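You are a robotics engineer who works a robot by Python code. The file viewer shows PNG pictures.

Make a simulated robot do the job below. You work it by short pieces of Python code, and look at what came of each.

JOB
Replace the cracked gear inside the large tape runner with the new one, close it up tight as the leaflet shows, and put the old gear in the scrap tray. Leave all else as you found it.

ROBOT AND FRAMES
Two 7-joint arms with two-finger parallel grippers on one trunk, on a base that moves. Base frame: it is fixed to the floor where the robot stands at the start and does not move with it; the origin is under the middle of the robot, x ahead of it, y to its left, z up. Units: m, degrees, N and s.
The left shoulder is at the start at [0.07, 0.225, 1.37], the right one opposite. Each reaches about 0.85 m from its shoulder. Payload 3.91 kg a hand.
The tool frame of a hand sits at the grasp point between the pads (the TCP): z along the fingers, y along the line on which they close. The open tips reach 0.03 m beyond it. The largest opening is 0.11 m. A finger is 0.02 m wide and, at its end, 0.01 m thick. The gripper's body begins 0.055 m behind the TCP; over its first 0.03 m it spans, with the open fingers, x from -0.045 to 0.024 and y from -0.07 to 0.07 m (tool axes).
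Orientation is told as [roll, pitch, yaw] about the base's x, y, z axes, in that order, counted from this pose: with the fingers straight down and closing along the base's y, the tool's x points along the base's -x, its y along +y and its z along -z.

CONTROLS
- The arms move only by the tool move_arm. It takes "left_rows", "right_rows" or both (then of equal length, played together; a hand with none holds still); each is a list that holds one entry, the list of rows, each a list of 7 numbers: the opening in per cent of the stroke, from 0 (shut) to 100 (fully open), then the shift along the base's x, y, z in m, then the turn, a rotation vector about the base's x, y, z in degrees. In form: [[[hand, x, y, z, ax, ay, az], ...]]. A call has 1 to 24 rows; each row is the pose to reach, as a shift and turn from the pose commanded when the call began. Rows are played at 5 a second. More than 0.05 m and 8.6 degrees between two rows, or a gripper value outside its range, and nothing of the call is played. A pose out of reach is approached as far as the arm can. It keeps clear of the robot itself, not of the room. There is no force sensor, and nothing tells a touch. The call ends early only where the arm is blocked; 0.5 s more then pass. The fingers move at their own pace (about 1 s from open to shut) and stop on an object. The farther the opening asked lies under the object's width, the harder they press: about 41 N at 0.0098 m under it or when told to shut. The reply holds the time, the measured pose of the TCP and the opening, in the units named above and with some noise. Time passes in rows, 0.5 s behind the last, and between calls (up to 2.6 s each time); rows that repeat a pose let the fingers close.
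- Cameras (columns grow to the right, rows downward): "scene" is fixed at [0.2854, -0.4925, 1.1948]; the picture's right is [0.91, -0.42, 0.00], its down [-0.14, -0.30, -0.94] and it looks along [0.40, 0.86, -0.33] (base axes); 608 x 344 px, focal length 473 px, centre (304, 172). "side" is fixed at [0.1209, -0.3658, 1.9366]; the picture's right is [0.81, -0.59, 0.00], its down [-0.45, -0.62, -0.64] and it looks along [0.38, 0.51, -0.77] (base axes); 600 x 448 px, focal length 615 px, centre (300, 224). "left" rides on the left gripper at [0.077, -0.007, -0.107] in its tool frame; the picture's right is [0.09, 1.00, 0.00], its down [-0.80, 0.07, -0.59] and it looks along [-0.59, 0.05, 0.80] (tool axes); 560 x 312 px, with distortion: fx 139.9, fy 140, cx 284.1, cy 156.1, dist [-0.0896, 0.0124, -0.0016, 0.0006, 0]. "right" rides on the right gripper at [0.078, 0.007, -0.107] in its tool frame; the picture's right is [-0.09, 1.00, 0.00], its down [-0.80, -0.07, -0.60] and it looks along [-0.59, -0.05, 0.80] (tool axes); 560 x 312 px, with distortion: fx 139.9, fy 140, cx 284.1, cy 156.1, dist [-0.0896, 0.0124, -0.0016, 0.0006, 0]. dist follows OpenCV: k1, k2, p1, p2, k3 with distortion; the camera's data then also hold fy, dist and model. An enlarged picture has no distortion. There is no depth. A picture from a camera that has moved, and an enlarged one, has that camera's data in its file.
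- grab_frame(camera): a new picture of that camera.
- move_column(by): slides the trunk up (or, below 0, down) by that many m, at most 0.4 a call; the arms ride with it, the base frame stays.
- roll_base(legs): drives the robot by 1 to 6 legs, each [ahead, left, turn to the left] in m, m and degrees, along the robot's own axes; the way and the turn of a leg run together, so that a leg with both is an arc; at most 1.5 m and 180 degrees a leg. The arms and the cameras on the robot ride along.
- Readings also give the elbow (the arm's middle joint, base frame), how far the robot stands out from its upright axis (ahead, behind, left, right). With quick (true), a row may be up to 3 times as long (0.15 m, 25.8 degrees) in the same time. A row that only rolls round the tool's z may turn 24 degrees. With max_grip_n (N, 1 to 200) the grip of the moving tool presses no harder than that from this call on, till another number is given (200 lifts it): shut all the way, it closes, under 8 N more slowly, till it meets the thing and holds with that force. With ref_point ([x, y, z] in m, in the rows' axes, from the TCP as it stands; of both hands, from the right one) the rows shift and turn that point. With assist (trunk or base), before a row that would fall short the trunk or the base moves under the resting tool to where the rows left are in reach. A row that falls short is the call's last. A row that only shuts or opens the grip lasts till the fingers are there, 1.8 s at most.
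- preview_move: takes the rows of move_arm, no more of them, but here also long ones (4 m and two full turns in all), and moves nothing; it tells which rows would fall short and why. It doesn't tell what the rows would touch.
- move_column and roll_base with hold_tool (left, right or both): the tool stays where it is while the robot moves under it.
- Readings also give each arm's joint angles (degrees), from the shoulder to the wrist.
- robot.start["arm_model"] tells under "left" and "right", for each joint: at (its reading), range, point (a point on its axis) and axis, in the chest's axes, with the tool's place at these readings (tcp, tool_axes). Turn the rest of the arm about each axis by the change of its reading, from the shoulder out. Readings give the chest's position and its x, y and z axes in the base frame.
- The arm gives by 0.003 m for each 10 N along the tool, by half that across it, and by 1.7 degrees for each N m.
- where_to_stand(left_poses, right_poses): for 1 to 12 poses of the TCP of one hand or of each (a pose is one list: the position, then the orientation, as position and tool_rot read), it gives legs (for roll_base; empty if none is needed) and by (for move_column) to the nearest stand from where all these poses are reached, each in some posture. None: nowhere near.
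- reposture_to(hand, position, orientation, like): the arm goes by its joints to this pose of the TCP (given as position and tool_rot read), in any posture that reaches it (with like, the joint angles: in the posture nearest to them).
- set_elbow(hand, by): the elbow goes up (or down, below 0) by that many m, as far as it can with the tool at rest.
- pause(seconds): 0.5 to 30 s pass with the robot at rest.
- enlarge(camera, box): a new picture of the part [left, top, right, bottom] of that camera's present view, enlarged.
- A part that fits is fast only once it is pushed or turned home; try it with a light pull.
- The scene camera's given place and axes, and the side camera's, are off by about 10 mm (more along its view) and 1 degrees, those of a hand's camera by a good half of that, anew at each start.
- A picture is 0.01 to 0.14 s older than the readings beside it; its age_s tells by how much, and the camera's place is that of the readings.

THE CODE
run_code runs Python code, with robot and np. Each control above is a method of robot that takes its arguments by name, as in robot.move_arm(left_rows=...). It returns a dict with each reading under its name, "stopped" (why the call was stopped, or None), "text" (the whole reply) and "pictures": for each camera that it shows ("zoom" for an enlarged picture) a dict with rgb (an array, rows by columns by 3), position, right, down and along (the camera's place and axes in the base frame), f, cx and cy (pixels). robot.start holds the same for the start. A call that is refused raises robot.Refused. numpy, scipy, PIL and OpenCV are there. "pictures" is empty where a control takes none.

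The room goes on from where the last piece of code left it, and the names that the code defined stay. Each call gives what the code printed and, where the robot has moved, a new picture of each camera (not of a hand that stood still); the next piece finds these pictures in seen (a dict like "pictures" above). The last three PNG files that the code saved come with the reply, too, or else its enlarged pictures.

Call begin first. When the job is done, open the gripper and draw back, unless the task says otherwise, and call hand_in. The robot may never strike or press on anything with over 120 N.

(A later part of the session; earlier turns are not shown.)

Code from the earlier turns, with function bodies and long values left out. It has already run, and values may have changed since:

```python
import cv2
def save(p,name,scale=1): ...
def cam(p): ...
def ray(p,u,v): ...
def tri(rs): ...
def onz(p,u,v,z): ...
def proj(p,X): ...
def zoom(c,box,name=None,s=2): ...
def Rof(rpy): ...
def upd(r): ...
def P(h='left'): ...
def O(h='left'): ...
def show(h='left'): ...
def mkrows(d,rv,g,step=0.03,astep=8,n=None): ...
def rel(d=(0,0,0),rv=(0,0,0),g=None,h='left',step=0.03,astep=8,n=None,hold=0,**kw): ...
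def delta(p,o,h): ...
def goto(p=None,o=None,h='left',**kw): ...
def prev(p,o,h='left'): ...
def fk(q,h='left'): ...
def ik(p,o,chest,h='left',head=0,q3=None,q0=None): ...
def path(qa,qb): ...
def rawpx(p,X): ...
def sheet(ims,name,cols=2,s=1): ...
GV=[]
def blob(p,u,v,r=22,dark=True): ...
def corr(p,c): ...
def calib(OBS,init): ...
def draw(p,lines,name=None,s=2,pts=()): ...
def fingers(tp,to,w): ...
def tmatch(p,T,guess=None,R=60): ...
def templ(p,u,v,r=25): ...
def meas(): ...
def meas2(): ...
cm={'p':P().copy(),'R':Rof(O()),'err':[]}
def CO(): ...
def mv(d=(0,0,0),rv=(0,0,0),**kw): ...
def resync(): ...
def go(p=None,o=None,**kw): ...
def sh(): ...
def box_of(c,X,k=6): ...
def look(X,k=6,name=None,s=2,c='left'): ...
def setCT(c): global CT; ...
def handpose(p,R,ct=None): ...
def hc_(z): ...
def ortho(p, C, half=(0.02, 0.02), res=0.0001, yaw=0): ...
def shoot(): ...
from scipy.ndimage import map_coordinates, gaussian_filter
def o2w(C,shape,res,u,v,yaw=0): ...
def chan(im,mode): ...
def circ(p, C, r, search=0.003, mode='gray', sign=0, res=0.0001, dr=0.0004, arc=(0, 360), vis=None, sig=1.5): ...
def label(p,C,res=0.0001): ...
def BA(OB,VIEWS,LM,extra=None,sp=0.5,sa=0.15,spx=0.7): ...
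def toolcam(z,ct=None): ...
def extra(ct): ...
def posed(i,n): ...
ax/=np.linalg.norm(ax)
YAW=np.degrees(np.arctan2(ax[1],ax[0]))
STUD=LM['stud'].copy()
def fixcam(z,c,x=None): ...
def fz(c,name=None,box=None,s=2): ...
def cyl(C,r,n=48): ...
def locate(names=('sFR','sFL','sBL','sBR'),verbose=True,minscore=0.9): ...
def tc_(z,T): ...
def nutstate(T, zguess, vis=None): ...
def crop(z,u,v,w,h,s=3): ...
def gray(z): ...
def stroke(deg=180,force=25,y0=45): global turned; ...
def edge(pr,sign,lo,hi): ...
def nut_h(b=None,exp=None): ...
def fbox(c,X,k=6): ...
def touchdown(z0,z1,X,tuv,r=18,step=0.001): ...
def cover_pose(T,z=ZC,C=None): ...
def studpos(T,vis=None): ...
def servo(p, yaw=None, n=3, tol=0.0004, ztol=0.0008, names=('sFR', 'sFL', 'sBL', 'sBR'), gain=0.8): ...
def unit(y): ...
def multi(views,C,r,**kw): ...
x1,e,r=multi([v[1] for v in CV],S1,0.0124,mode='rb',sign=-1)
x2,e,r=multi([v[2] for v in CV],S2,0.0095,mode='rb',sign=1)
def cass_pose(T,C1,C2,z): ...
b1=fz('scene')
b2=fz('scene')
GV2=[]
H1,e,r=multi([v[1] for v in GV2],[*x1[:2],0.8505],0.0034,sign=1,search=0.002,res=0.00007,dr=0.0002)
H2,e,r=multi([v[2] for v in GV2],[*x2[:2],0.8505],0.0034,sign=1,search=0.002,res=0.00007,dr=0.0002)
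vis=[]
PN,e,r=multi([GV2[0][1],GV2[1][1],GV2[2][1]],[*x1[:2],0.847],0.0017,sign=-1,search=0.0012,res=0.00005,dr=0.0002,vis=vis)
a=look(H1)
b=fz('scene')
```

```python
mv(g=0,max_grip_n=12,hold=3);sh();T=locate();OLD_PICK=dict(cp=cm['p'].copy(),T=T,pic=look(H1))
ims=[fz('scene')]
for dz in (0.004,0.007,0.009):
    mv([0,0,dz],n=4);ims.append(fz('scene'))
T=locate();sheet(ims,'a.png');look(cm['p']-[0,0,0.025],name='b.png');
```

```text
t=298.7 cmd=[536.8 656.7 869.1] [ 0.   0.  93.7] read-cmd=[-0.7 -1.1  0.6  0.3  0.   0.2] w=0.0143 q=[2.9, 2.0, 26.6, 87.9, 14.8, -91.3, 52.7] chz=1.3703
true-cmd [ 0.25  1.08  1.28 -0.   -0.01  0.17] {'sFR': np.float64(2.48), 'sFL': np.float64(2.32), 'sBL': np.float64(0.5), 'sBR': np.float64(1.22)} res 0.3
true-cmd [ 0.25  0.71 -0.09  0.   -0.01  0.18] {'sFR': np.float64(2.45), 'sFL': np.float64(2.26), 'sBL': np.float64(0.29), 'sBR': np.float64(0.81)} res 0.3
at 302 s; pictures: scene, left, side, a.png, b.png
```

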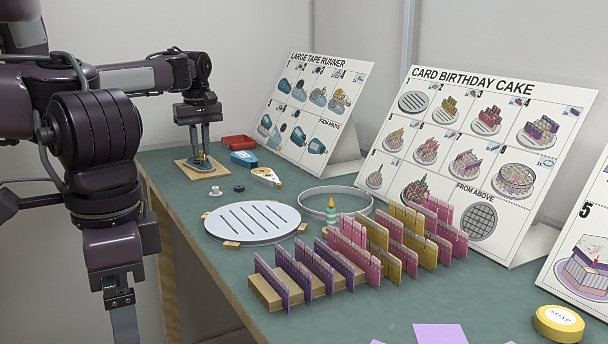

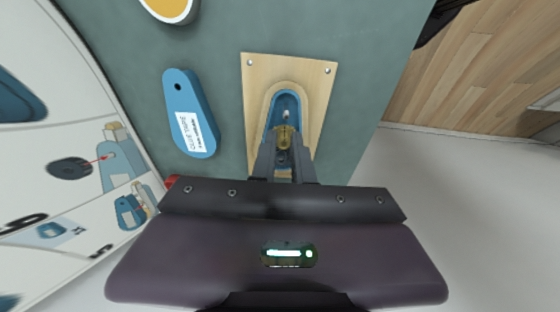

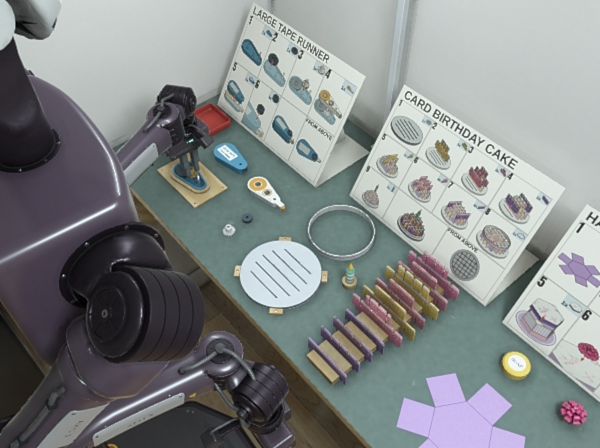

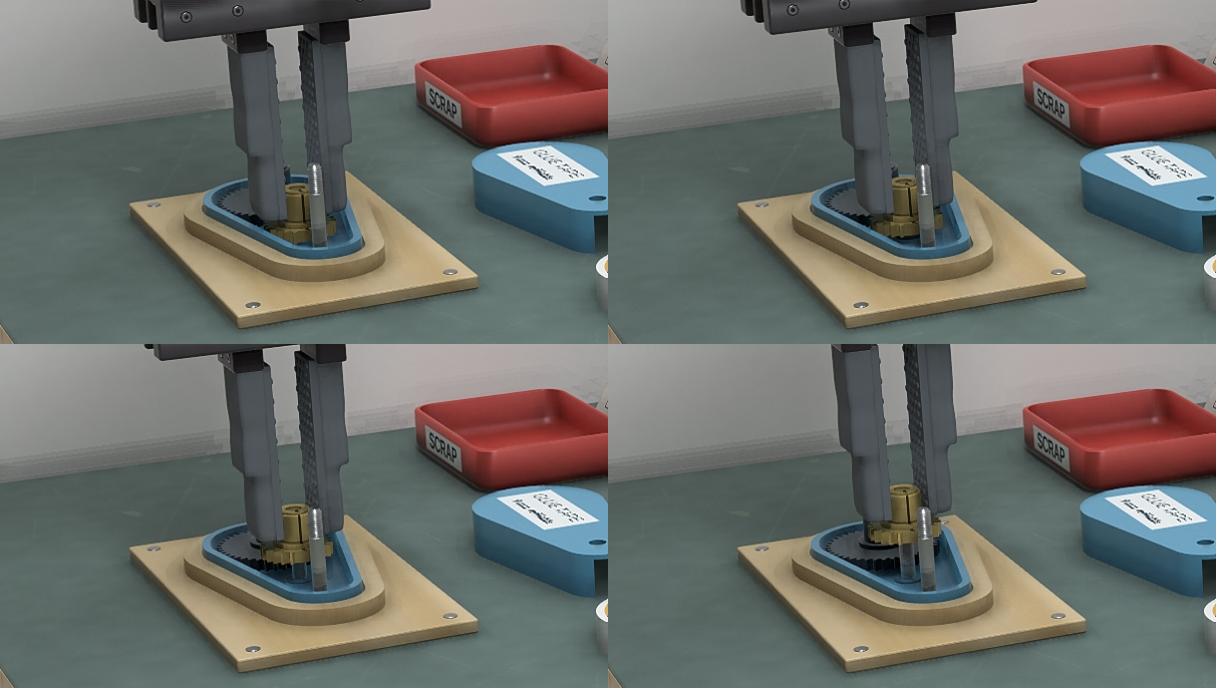

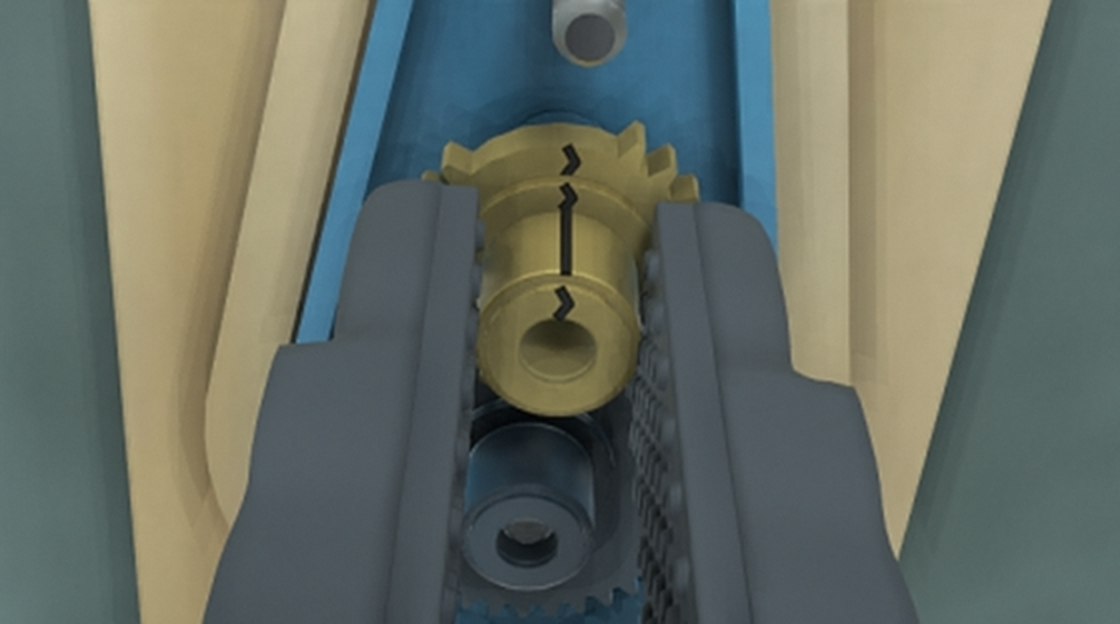

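```python
mv([0,0,0.04],step=0.01);go([0.475,0.53,0.929],step=0.025);go([0.475,0.53,0.868],step=0.012,hold=1);sh()
b=touchdown(0.863,0.858,cm['p']-[0,0.0,0.03],lambda p:p-[0,0.0,0.034],r=16);save(b,'a.png',2)
```

```text
t=306.4 cmd=[475. 530. 868.] [ 0.   0.  93.7] read-cmd=[-1.4 -2.   2.6  0.3  0.1  0.2] w=0.0143 q=[-16.4, -2.4, 9.1, 107.0, 16.7, -90.4, 68.1] chz=1.3708
[(0.863, 194), (np.float64(0.862), 198.1), (np.float64(0.861), 199.4), (np.float64(0.86), 199.9), (np.float64(0.859), 203.3), (np.float64(0.858), 203.2)]
at 310 s; pictures: scene, left, side, a.png
```

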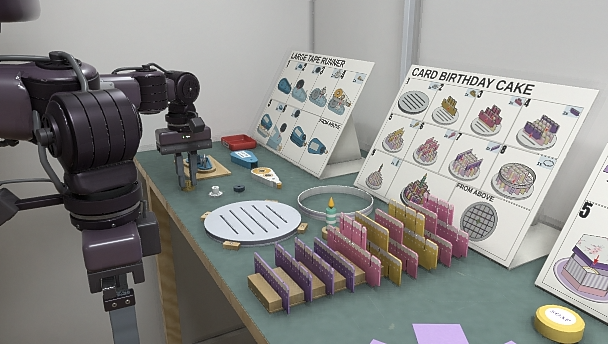

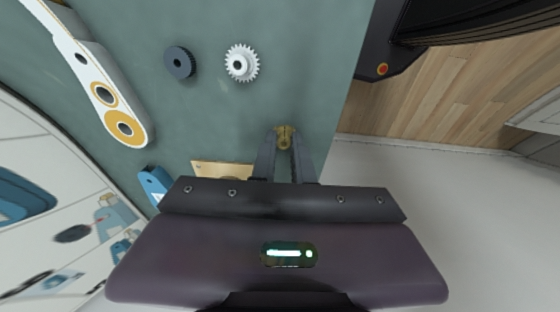

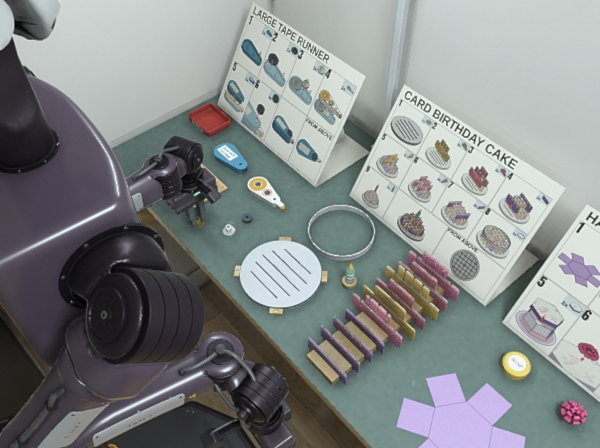

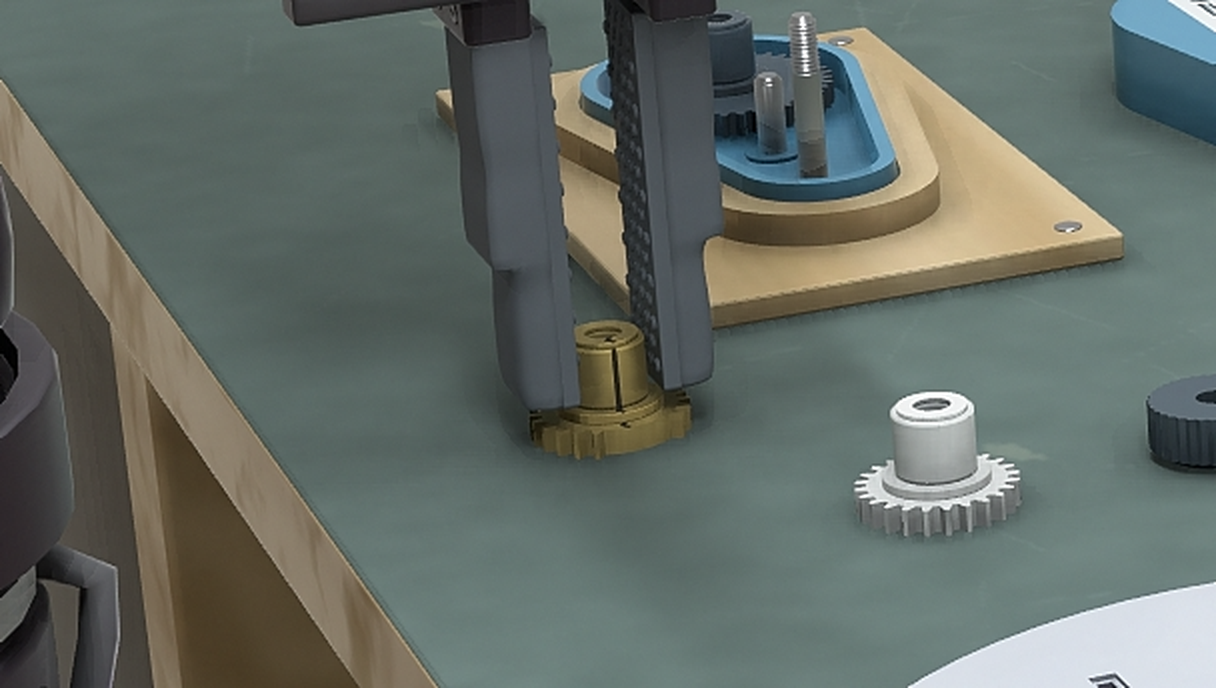

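```python
mv([0,0,0.0005]);mv(g=26,hold=1);OLD=dict(p=cm['p'].copy(),o=CO(),pic=look(cm['p']-[0,0.0,0.02]))
mv([0,0,0.06],step=0.015)
PV=[]
for dy,z,o in ((0.075,0.912,YAW),(0.03,0.912,YAW),(0.03,0.912,YAW+80)):
    p=STUD+ax*dy;go([p[0],p[1]-0.0015,z],o,g=62,hold=1);T=locate()
    PV.append([tc_(look(np.array([*(STUD+ax*s)[:2],zz]),k=k),T) for s,zz,k in ((0,0.8685,6),(0.033,0.843,6),(0.066,0.843,6))])
vis=[]
PN,e,r=multi([v[1] for v in PV],PN,0.0017,sign=0,search=0.0012,res=0.00005,dr=0.0003,vis=vis);print('pin top',PN,e,r)
xs,e,r=multi([v[0] for v in PV],STUD,0.00198,search=0.002,sign=0,dr=0.0002,res=0.00007,vis=vis);print('stud',xs,e,r)
H2,e,r=multi([v[2] for v in PV],H2,0.00345,sign=1,search=0.002,res=0.00007,dr=0.0002,vis=vis);print('big hub top',H2,e,r)
sheet(vis,'a.png',cols=3,s=1.5);sheet([v[1] for v in PV]+[fz('scene')],'c.png')
save({'rgb':ortho(PV[0][1],[*(STUD+ax*0.04)[:2],0.8355],(0.03,0.025),0.00006,yaw=YAW-90)},'b.png')
```

```text
true-cmd [-0.21 -3.39 -0.5   0.1  -0.04  0.12] {'sFR': np.float64(2.39), 'sFL': np.float64(2.25), 'sBL': np.float64(2.12), 'sBR': np.float64(2.43)} res 0.8
true-cmd [ 0.69 -1.32  0.5   0.25 -0.02  0.21] {'sFR': np.float64(2.38), 'sFL': np.float64(2.21), 'sBL': np.float64(1.99), 'sBR': np.float64(2.26)} res 0.8
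true-cmd [ 0.49  0.75  0.67 -0.02 -0.01 -0.33] {'sFR': np.float64(2.26), 'sFL': np.float64(1.46), 'sBL': np.float64(0.35), 'sBR': np.float64(2.55)} res 0.3
pin top [0.5369353  0.65818907 0.84738757] [0.41 0.16 0.25] [1.83 1.93 1.95]
stud [0.53870707 0.62933369 0.86856709] [0.03 0.14 0.12] [1.97 1.94 2.04]
big hub top [0.53468809 0.69495864 0.85058105] [0.24 0.21 0.44] [3.58 3.44 3.25]
at 318 s; pictures: scene, left, side, a.png, c.png, b.png
```

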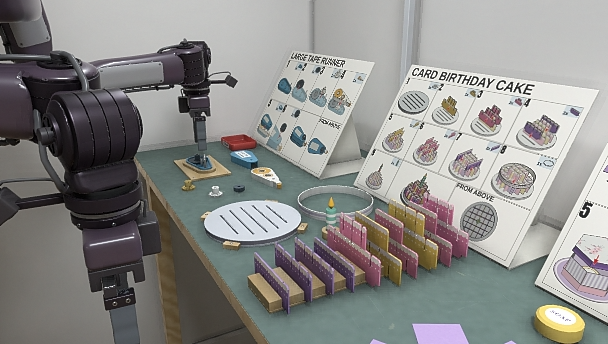

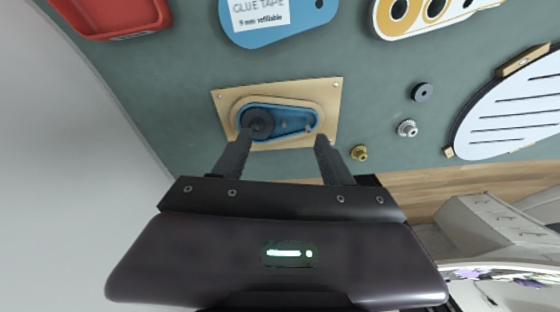

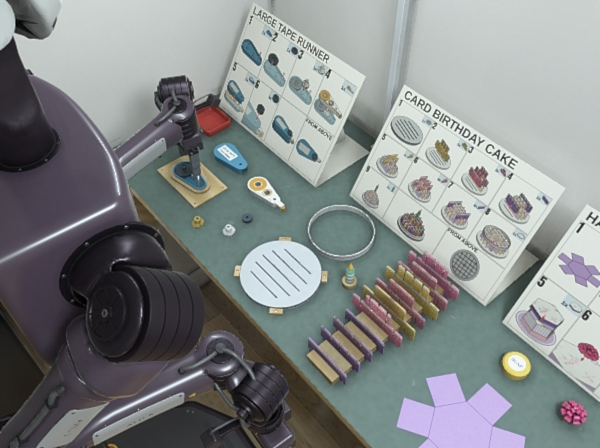

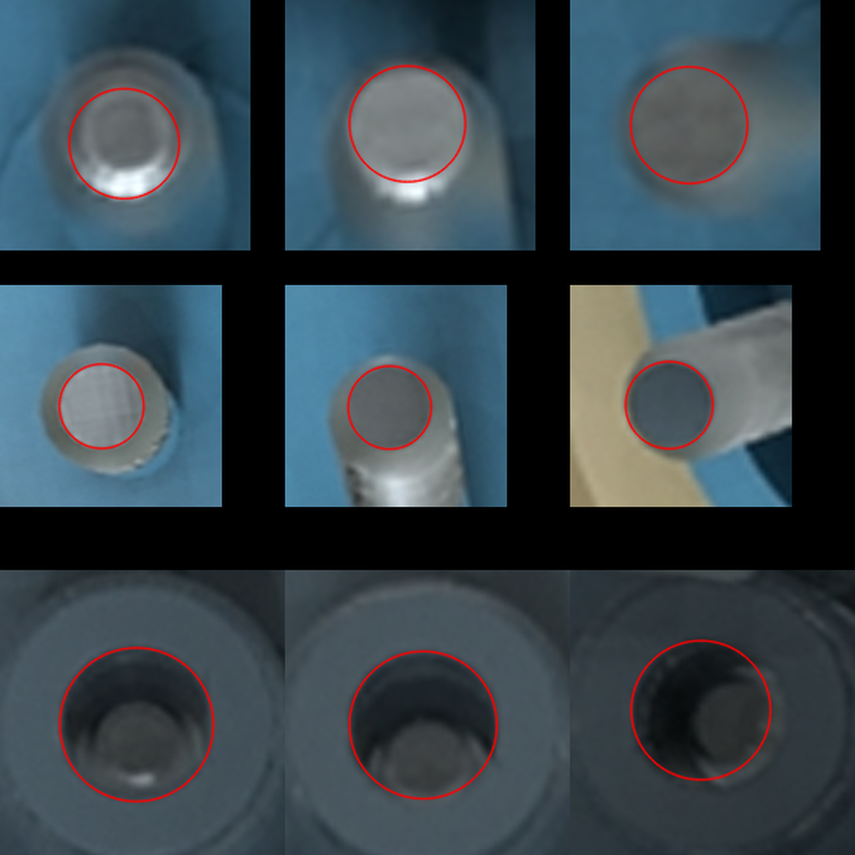

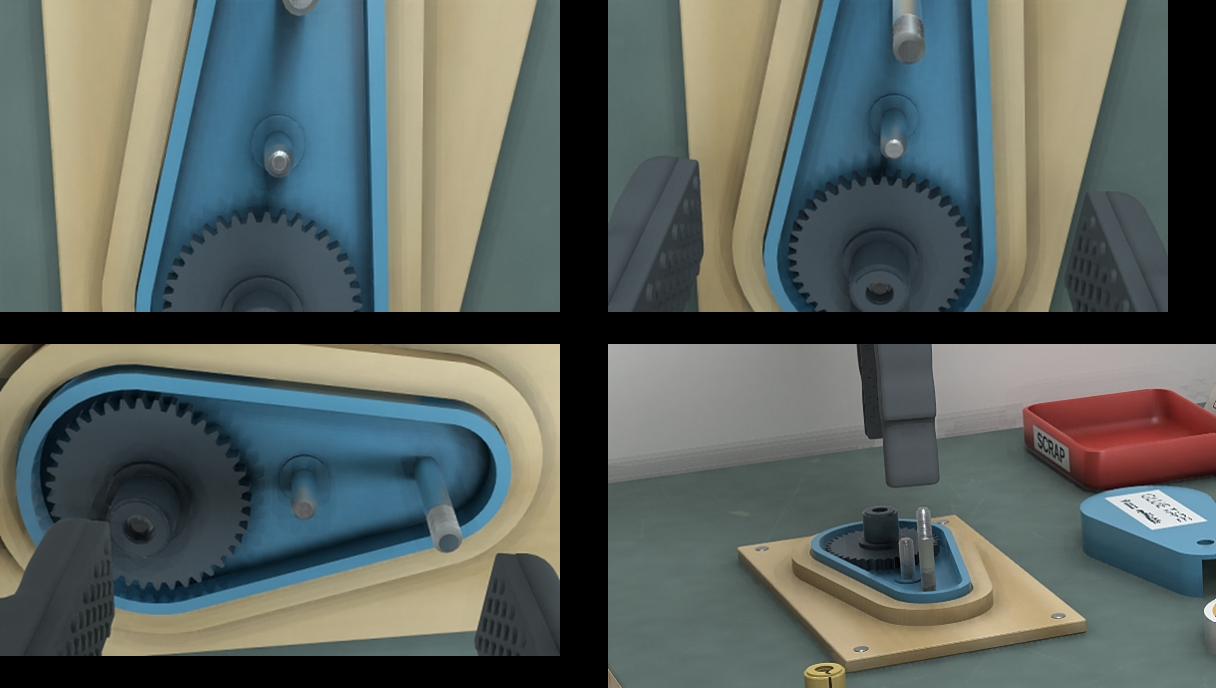

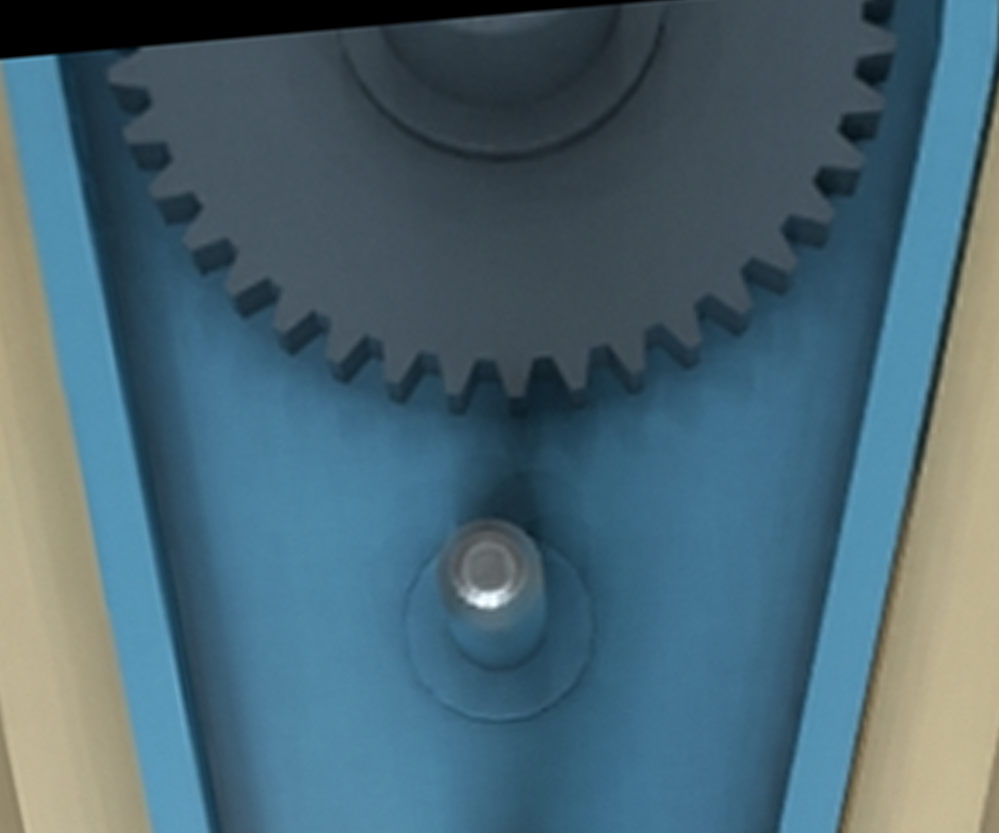

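```python
PIN=np.array([0.5369,0.6584,0.8474])
def toolcirc(Xw,r,**kw):
    # circle near world point Xw, measured with the commanded pose; gives offset from the TCP
    z=look(Xw);x,r_,s=circ(hc_(z),Xw,r,**kw);return x-cm['p'],r_,s,z
def center_on(Xw,r,off=(0,0),n=4,tol=0.0004,**kw):
    Xw=np.array(Xw,float)
    for i in range(n+1):
        d,r_,s,z=toolcirc(Xw,r,**kw);Xw[:2]=cm['p'][:2]+d[:2];e=np.r_[d[:2]-np.array(off),0]
        if np.linalg.norm(e)<tol or i==n: break
        mv(e*0.8,hold=1)
    print('centre err',(e*1000).round(2),'r',round(r_*1000,2),'score',round(s,2),'it',i);return z
go([0.52,0.472,0.915],YAW,g=26,astep=12);go([0.52,0.472,0.880],YAW,step=0.01,hold=1)
center_on([0.52,0.472,0.8405],0.00345,sign=1,search=0.006,dr=0.0002)
go([cm['p'][0],cm['p'][1],0.860],step=0.005,hold=1)
a=center_on([*cm['p'][:2],0.8405],0.00345,sign=1,search=0.003,dr=0.0002);sh()
sheet([a,fz('scene',box=fbox('scene',cm['p']-[0,0,0.025]))],'a.png',cols=1,s=1.5)
```

```text
Traceback (most recent call last):
  File "code52", line 13, in <module>
    go([0.52,0.472,0.915],YAW,g=26,astep=12);go([0.52,0.472,0.880],YAW,step=0.01,hold=1)
    ~~^^^^^^^^^^^^^^^^^^^^^^^^^^^^^^^^^^^^^^
  File "code23", line 19, in go
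    return mv(d,rv,**kw)
  File "code23", line 6, in mv
    r=rel(d,rv,**kw)
  File "code7", line 27, in rel
    r=upd(robot.move_arm(**{h+'_rows':[rows]},**kw))
          ~~~~~~~~~~~~~~^^^^^^^^^^^^^^^^^^^^^^^^^^^
Refused: row 1 steps farther than a row can; nothing moved
at 318 s; pictures: scene, side
```

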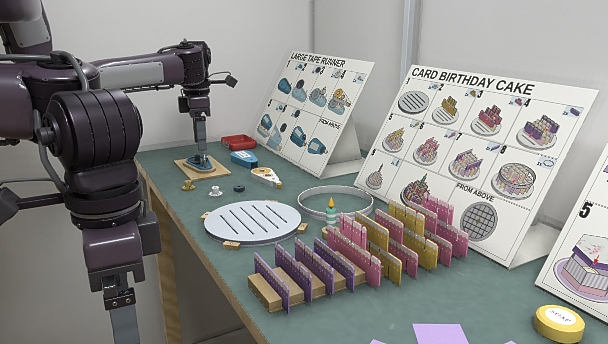

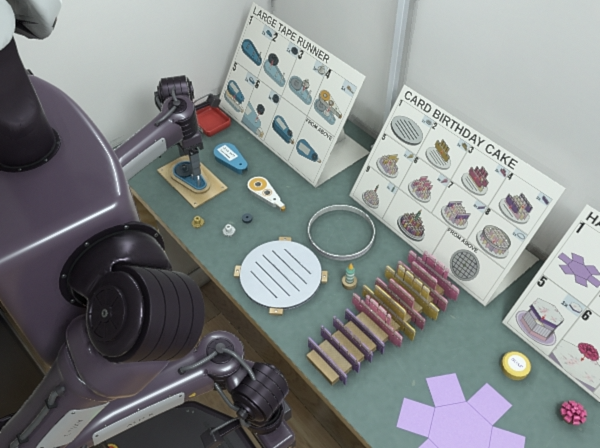

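```python
go([0.52,0.472,0.915],YAW,g=26);go([0.52,0.472,0.880],YAW,step=0.01,hold=1)
center_on([0.52,0.472,0.8405],0.00345,sign=1,search=0.006,dr=0.0002)
go([cm['p'][0],cm['p'][1],0.860],step=0.005,hold=1)
a=center_on([*cm['p'][:2],0.8405],0.00345,sign=1,search=0.003,dr=0.0002);sh()
sheet([a,fz('scene',box=fbox('scene',cm['p']-[0,0,0.025]))],'a.png',cols=1,s=1.5)
```

```text
centre err [-0.25 -0.76  0.  ] r 3.25 score 1.84 it 4
centre err [1.11 0.59 0.  ] r 3.26 score 1.68 it 4
t=328.4 cmd=[532.5 469.8 860. ] [ 0.   0.  93.7] read-cmd=[-0.3 -1.1 -1.3 -0.1  0.1  0.1] w=0.0291 q=[-6.5, 0.3, -2.6, 96.6, 21.5, -90.1, 75.1] chz=1.3695
at 328 s; pictures: scene, left, side, a.png
```

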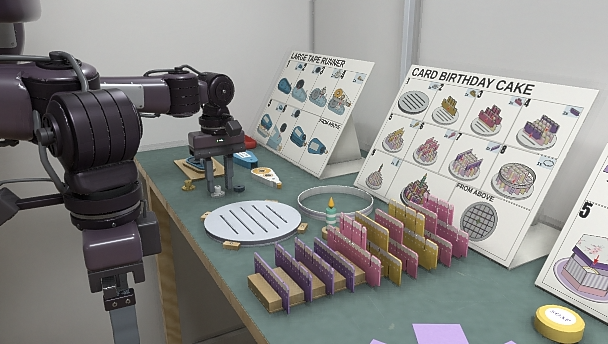

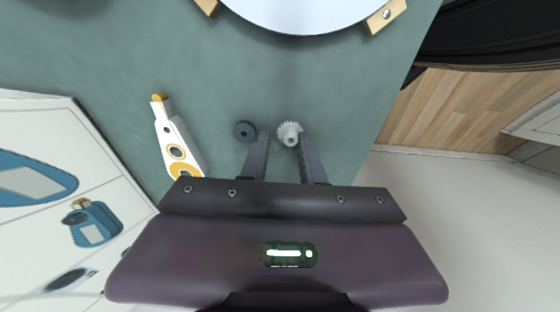

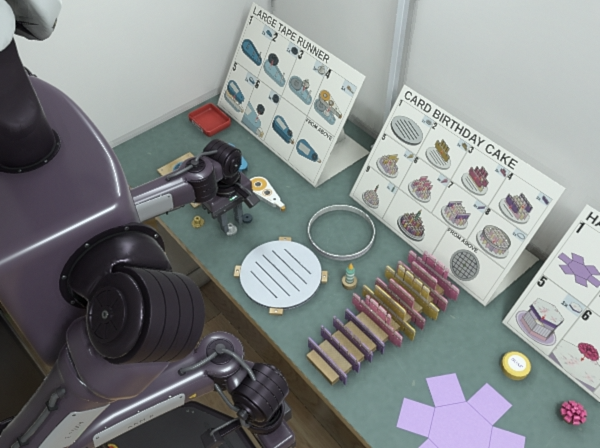

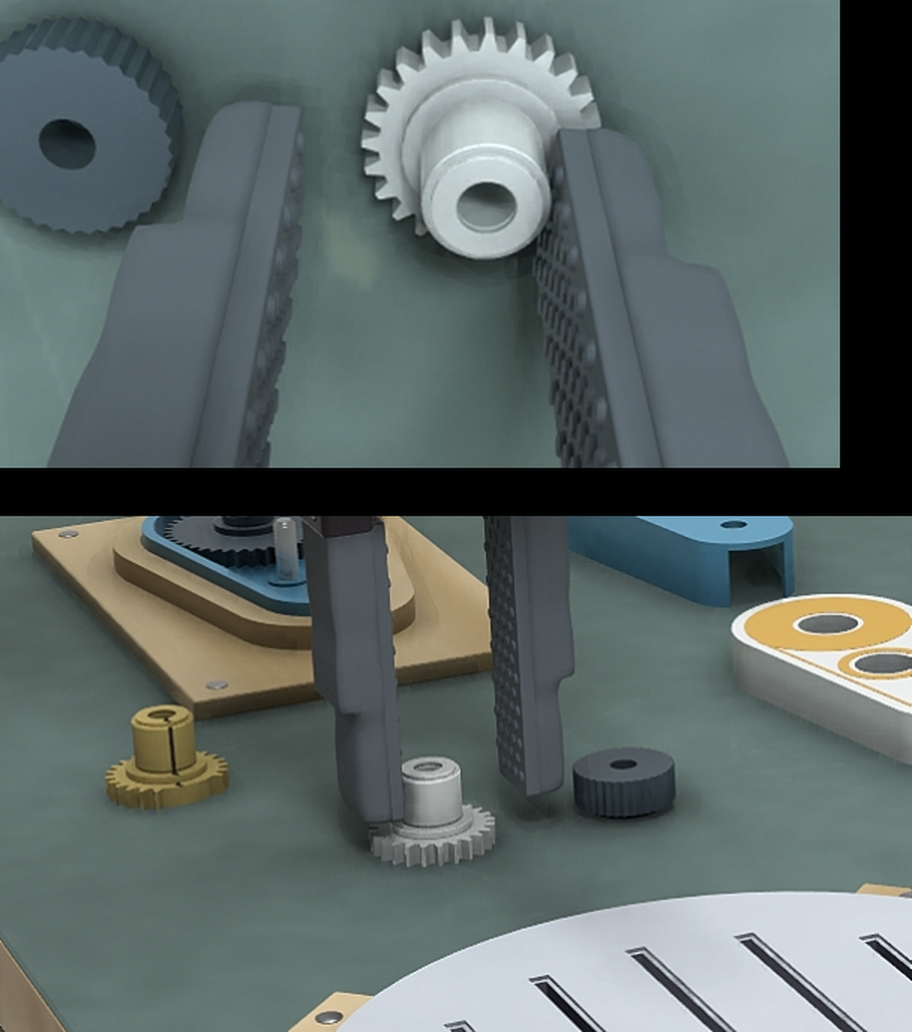

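```python
mv([-0.007,0,0],step=0.002,hold=1);sh()
z=look(np.array([*cm['p'][:2],0.8405]));vis=[]
print(circ(hc_(z),np.array([*cm['p'][:2],0.8405]),0.00345,sign=1,search=0.006,dr=0.0002,vis=vis))
print(circ(hc_(z),np.array([*cm['p'][:2],0.8405]),0.00345,sign=1,search=0.008,dr=0.0005,vis=vis))
sheet([z]+vis,'a.png',cols=3,s=1)
```

```text
t=329.5 cmd=[525.5 469.8 860. ] [ 0.   0.  93.7] read-cmd=[-1.9 -0.6  0.  -0.1  0.1  0.1] w=0.0291 q=[-7.9, 0.3, -2.7, 97.9, 21.7, -90.0, 75.1] chz=1.3695
(array([0.52598922, 0.46530537, 0.8405    ]), np.float64(0.0034563263669595908), np.float64(4.25591510897758))
(array([0.52608076, 0.46481442, 0.8405    ]), np.float64(0.0030769288447530657), np.float64(3.3827256643201244))
at 330 s; pictures: scene, left, side, a.png
```

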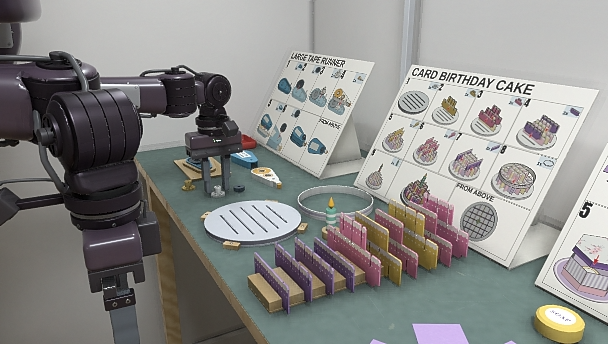

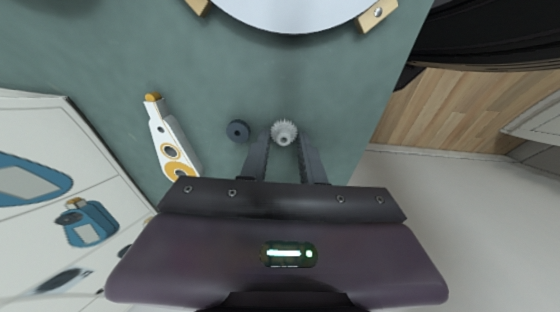

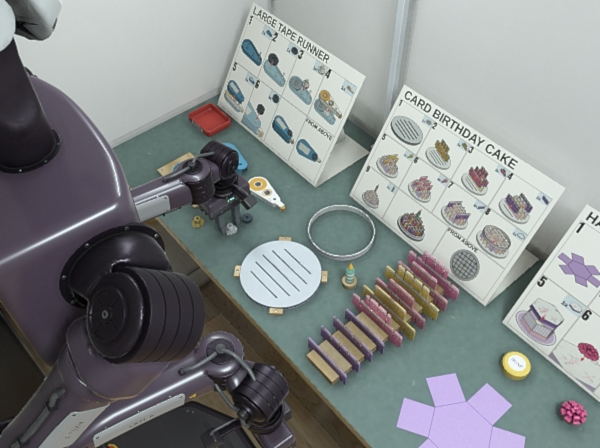

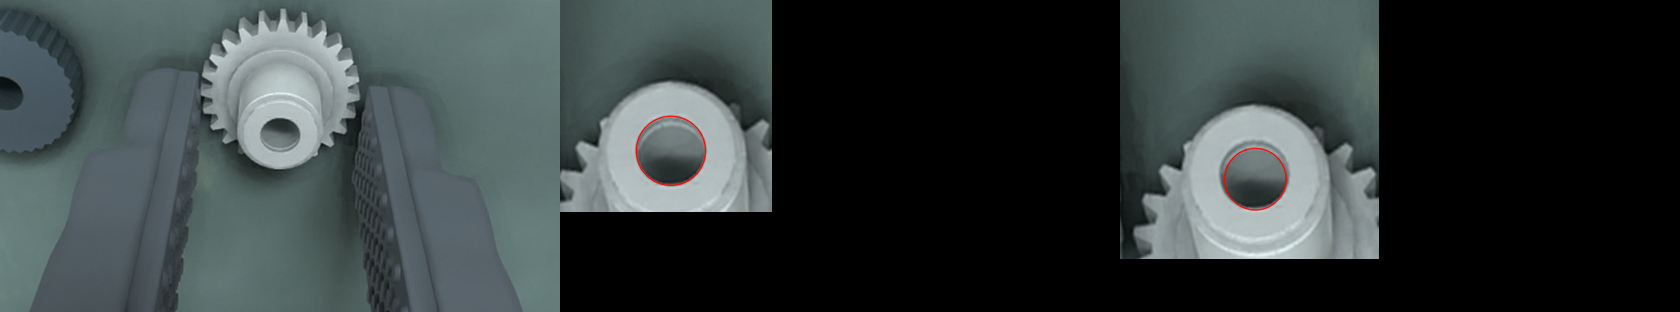

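```python
def center_on(Xw,r,off=(0,0),n=4,tol=0.0004,minscore=2.8,**kw):
    Xw=np.array(Xw,float)
    for i in range(n+1):
        d,r_,s,z=toolcirc(Xw,r,**kw)
        if s<minscore: save(z,'bad.png',2);raise RuntimeError(f'poor match {s}')
        Xw[:2]=cm['p'][:2]+d[:2];e=np.r_[d[:2]-np.array(off),0]
        if np.linalg.norm(e)<tol or i==n: break
        mv(e*0.8,hold=1,step=0.003)
    print('centre err',(e*1000).round(2),'r',round(r_*1000,2),'score',round(s,2),'it',i);return z
a=center_on([0.526,0.4653,0.8405],0.00345,sign=1,search=0.005,dr=0.0002);sh()
mv(g=0,max_grip_n=15,hold=3);sh()
mv([0,0,0.004],n=3,hold=1)
a=look(cm['p']-[0,0,0.025]);b=fz('scene',box=fbox('scene',cm['p']-[0,0,0.025]))
def tool_ortho(z,zt,half=(0.018,0.018),res=0.00006):
    # top view in a frame with the TCP at the origin, the hand at yaw 90 (picture up = away from the camera)
    q=dict(z);q.update(handpose(np.zeros(3),Rof([0,0,90])));return q,ortho(q,[0,0,-zt],half,res)
for z in (OLD_PICK['pic'],a):
    q,_=tool_ortho(z,0.02);print(circ(q,[0,0,-0.02],0.00345,sign=1,search=0.003,dr=0.0002))
sheet([a,b],'a.png',cols=1,s=1.5)
```

```text
centre err [-0.28 -0.5   0.  ] r 3.42 score 4.42 it 4
t=331.9 cmd=[526.1 464.5 860. ] [ 0.   0.  93.7] read-cmd=[-0.9  0.8 -0.2 -0.1  0.1  0.1] w=0.0291 q=[-7.7, 0.5, -3.6, 97.9, 22.0, -90.2, 75.6] chz=1.3695
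t=334.1 cmd=[526.1 464.5 860. ] [ 0.   0.  93.7] read-cmd=[-0.9  0.8 -0.4  0.  -0.1  0.2] w=0.0142 q=[-7.8, 0.6, -3.7, 97.9, 22.1, -90.0, 75.7] chz=1.3695
(array([ 0.00013239,  0.00039239, -0.02      ]), np.float64(0.0034663098771483564), np.float64(2.8154877304182273))
(array([ 1.40893240e-05,  8.06131611e-04, -2.00000000e-02]), np.float64(0.003456022871076823), np.float64(3.2537883403752352))
at 335 s; pictures: scene, left, side, a.png
```

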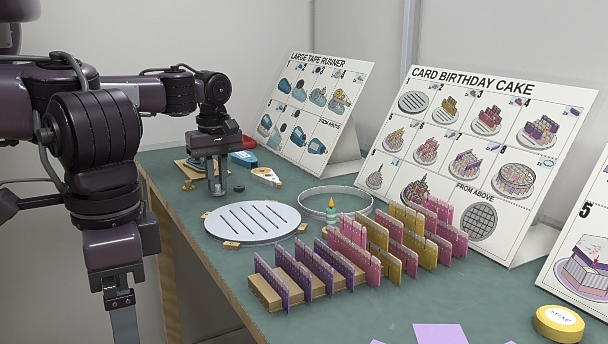

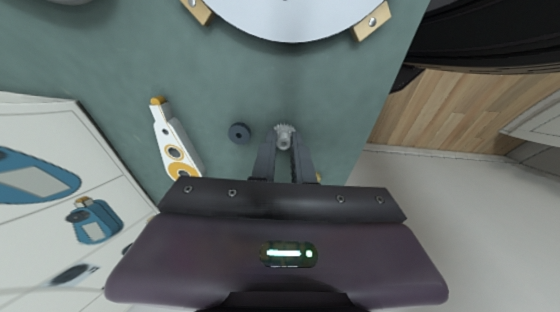

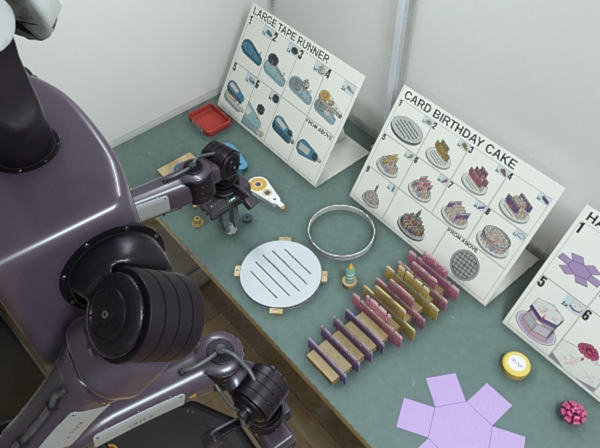

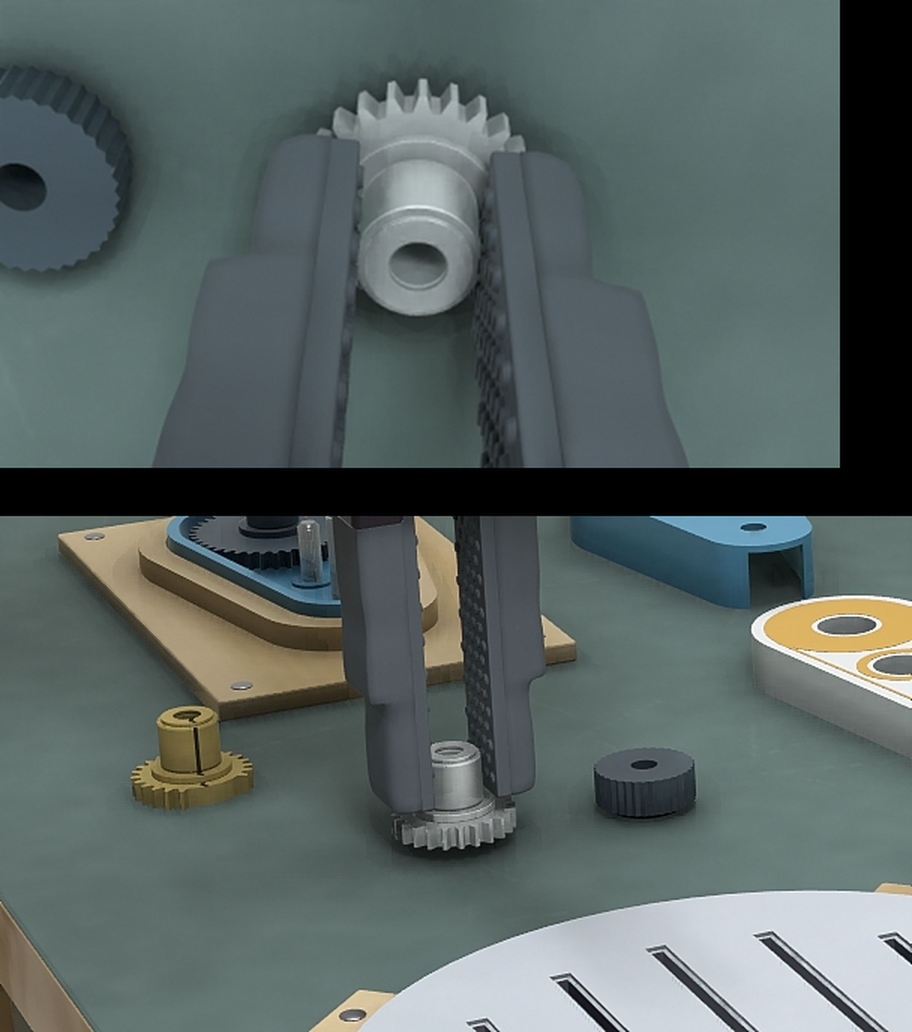

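```python
NEW_PIC=a
def angprof(p,C,r,a0,a1,n=720,mode='gray'):
    th=np.radians(np.linspace(a0,a1,n));X=np.stack([C[0]+r*np.cos(th),C[1]+r*np.sin(th),np.full(n,C[2])],-1)-p['position'];zz=X@p['along']
    u=p['cx']+p['f']*(X@p['right'])/zz;v=p['cy']+p['f']*(X@p['down'])/zz
    return np.degrees(th),map_coordinates(chan(p['rgb'],mode),[v-.5,u-.5],order=1)
def teeth(p,C,r,a0,a1,Ns,sign=1):
    th,g=angprof(p,C,r,a0,a1);g=(g-gaussian_filter(g,40))*sign
    A={N:np.mean(g*np.exp(-1j*N*np.radians(th))) for N in Ns};N=max(A,key=lambda k:abs(A[k]))
    return N,(-np.degrees(np.angle(A[N]))/N)%(360/N),round(abs(A[N]),1)
print('old',teeth(GV2[0][1],[H1[0],H1[1],0.8355],0.0143,-20,200,range(20,32)))
q,im=tool_ortho(a,0.035);print('new',teeth(q,[0,0.0008,-0.035],0.0143,-130,-50,[24]),teeth(q,[0,0.0008,-0.035],0.0143,-130,-50,[25]),teeth(q,[0,0.0008,-0.035],0.0143,-130,-50,[26]))
g0=corr(GV[0],np.zeros(6));x_=onz(g0,269,131.5,0.8405);print('count',teeth(g0,[x_[0],x_[1],0.8255],0.0143,0,360,range(20,32)))
print('big',teeth(PV[0][2],[0.5347,0.6951,0.8355],0.0228,-170,-10,range(34,50),sign=-1))
cv2.line(im,(300,0),(300,600),(255,0,0));save({'rgb':im},'a.png')
mv([0,0,0.05],step=0.012);go([PIN[0],PIN[1]+0.001,0.915],YAW,step=0.025,hold=1);T=locate();sh()
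```

```text
old (24, np.float64(8.190712167828071), np.float64(20.8))
new (24, np.float64(2.402261854553097), np.float64(12.4)) (25, np.float64(13.14529696285414), np.float64(11.1)) (26, np.float64(9.163474369097758), np.float64(7.9))
count (24, np.float64(2.6273254735229834), np.float64(45.9))
big (40, np.float64(1.6718167818541432), np.float64(11.7))
true-cmd [-0.71  2.05  0.2   0.01  0.    0.02] {'sFR': np.float64(2.37), 'sFL': np.float64(2.22), 'sBL': np.float64(0.33), 'sBR': np.float64(1.13)} res 0.1
t=338.5 cmd=[536.9 659.4 915. ] [ 0.   0.  93.7] read-cmd=[-1.2  0.4  0.  -0.1 -0.1  0.2] w=0.0142 q=[2.6, 4.0, 25.5, 94.4, 16.8, -98.7, 51.7] chz=1.3695
at 339 s; pictures: scene, left, side, a.png
```

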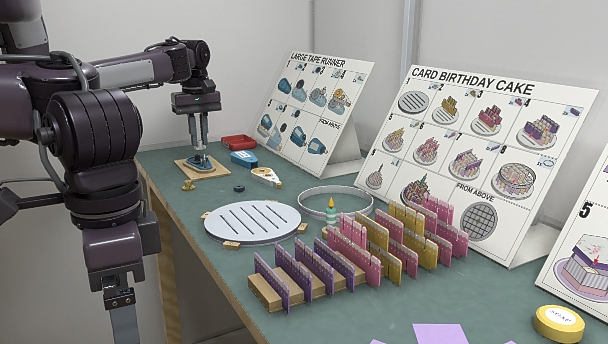

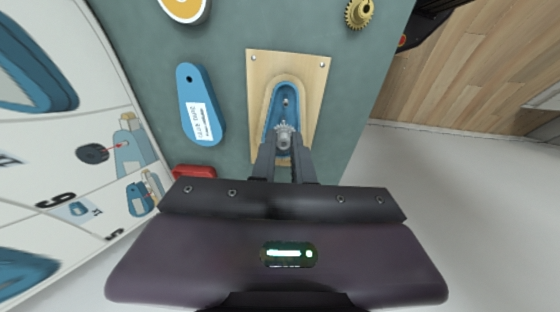

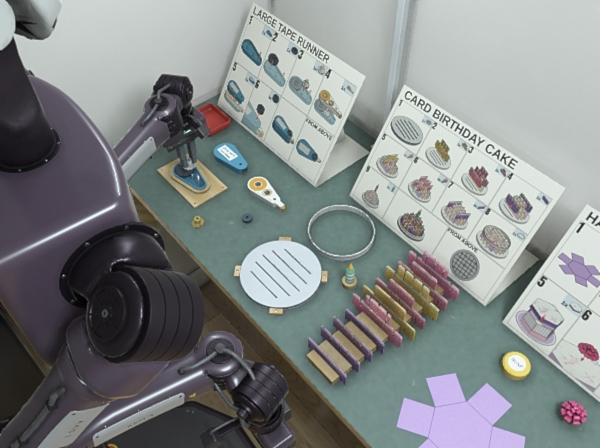

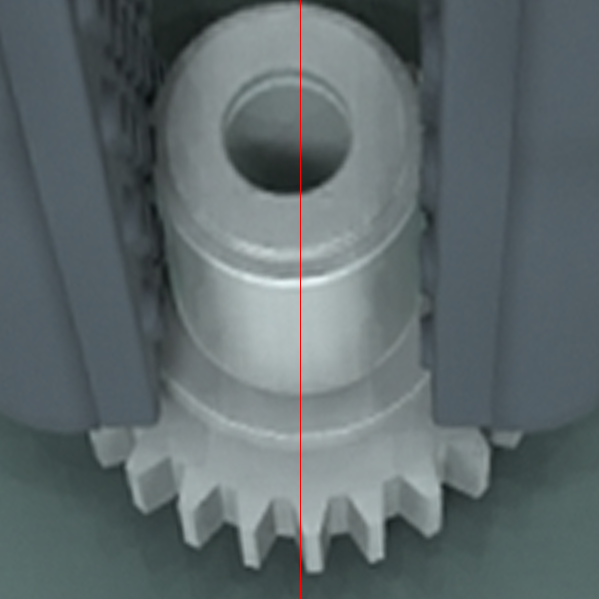

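```python
tgt=PIN-ax*0.0007
go([cm['p'][0]+0.0005,cm['p'][1]-0.002,0.892],94.4,step=0.005,hold=1)
T=servo([tgt[0],tgt[1],0.8900],n=5,tol=0.00035);sh()
def gearlines(T,yo=0.0008,zo=0.02):
    c=T[0]+T[1]@np.array([-yo,0,zo]);return [cyl(c,0.00345),cyl(c,0.0075),cyl(c-[0,0,0.02],0.015),[PIN,PIN+[0,0,0.03]]]
b=fz('scene');s_=fz('side')
A=draw(b,gearlines(T),s=4)[450:1100,900:1500];B=draw(s_,gearlines(T),s=4)[450:1100,900:1500];sheet([A,B],'a.png')
q,_=tool_ortho(look(cm['p']-[0,0,0.025],name='b.png'),0.02);print(circ(q,[0,0,-0.02],0.00345,sign=1,search=0.003,dr=0.0002))
```

```text
servo err [-0.11 -0.25 -0.72] true-cmd [0.04 1.08 1.58] it 1
t=340.3 cmd=[537.  656.9 889.1] [ 0.   0.  94.4] read-cmd=[-0.1 -1.6  0.8 -0.1  0.2 -0.1] w=0.0142 q=[2.7, 2.8, 25.6, 90.8, 17.1, -94.7, 51.8] chz=1.3697
(array([-5.40024242e-05,  8.01522386e-04, -2.00000000e-02]), np.float64(0.003454111085848421), np.float64(2.3887240116960777))
at 340 s; pictures: scene, left, side, a.png, b.png
```

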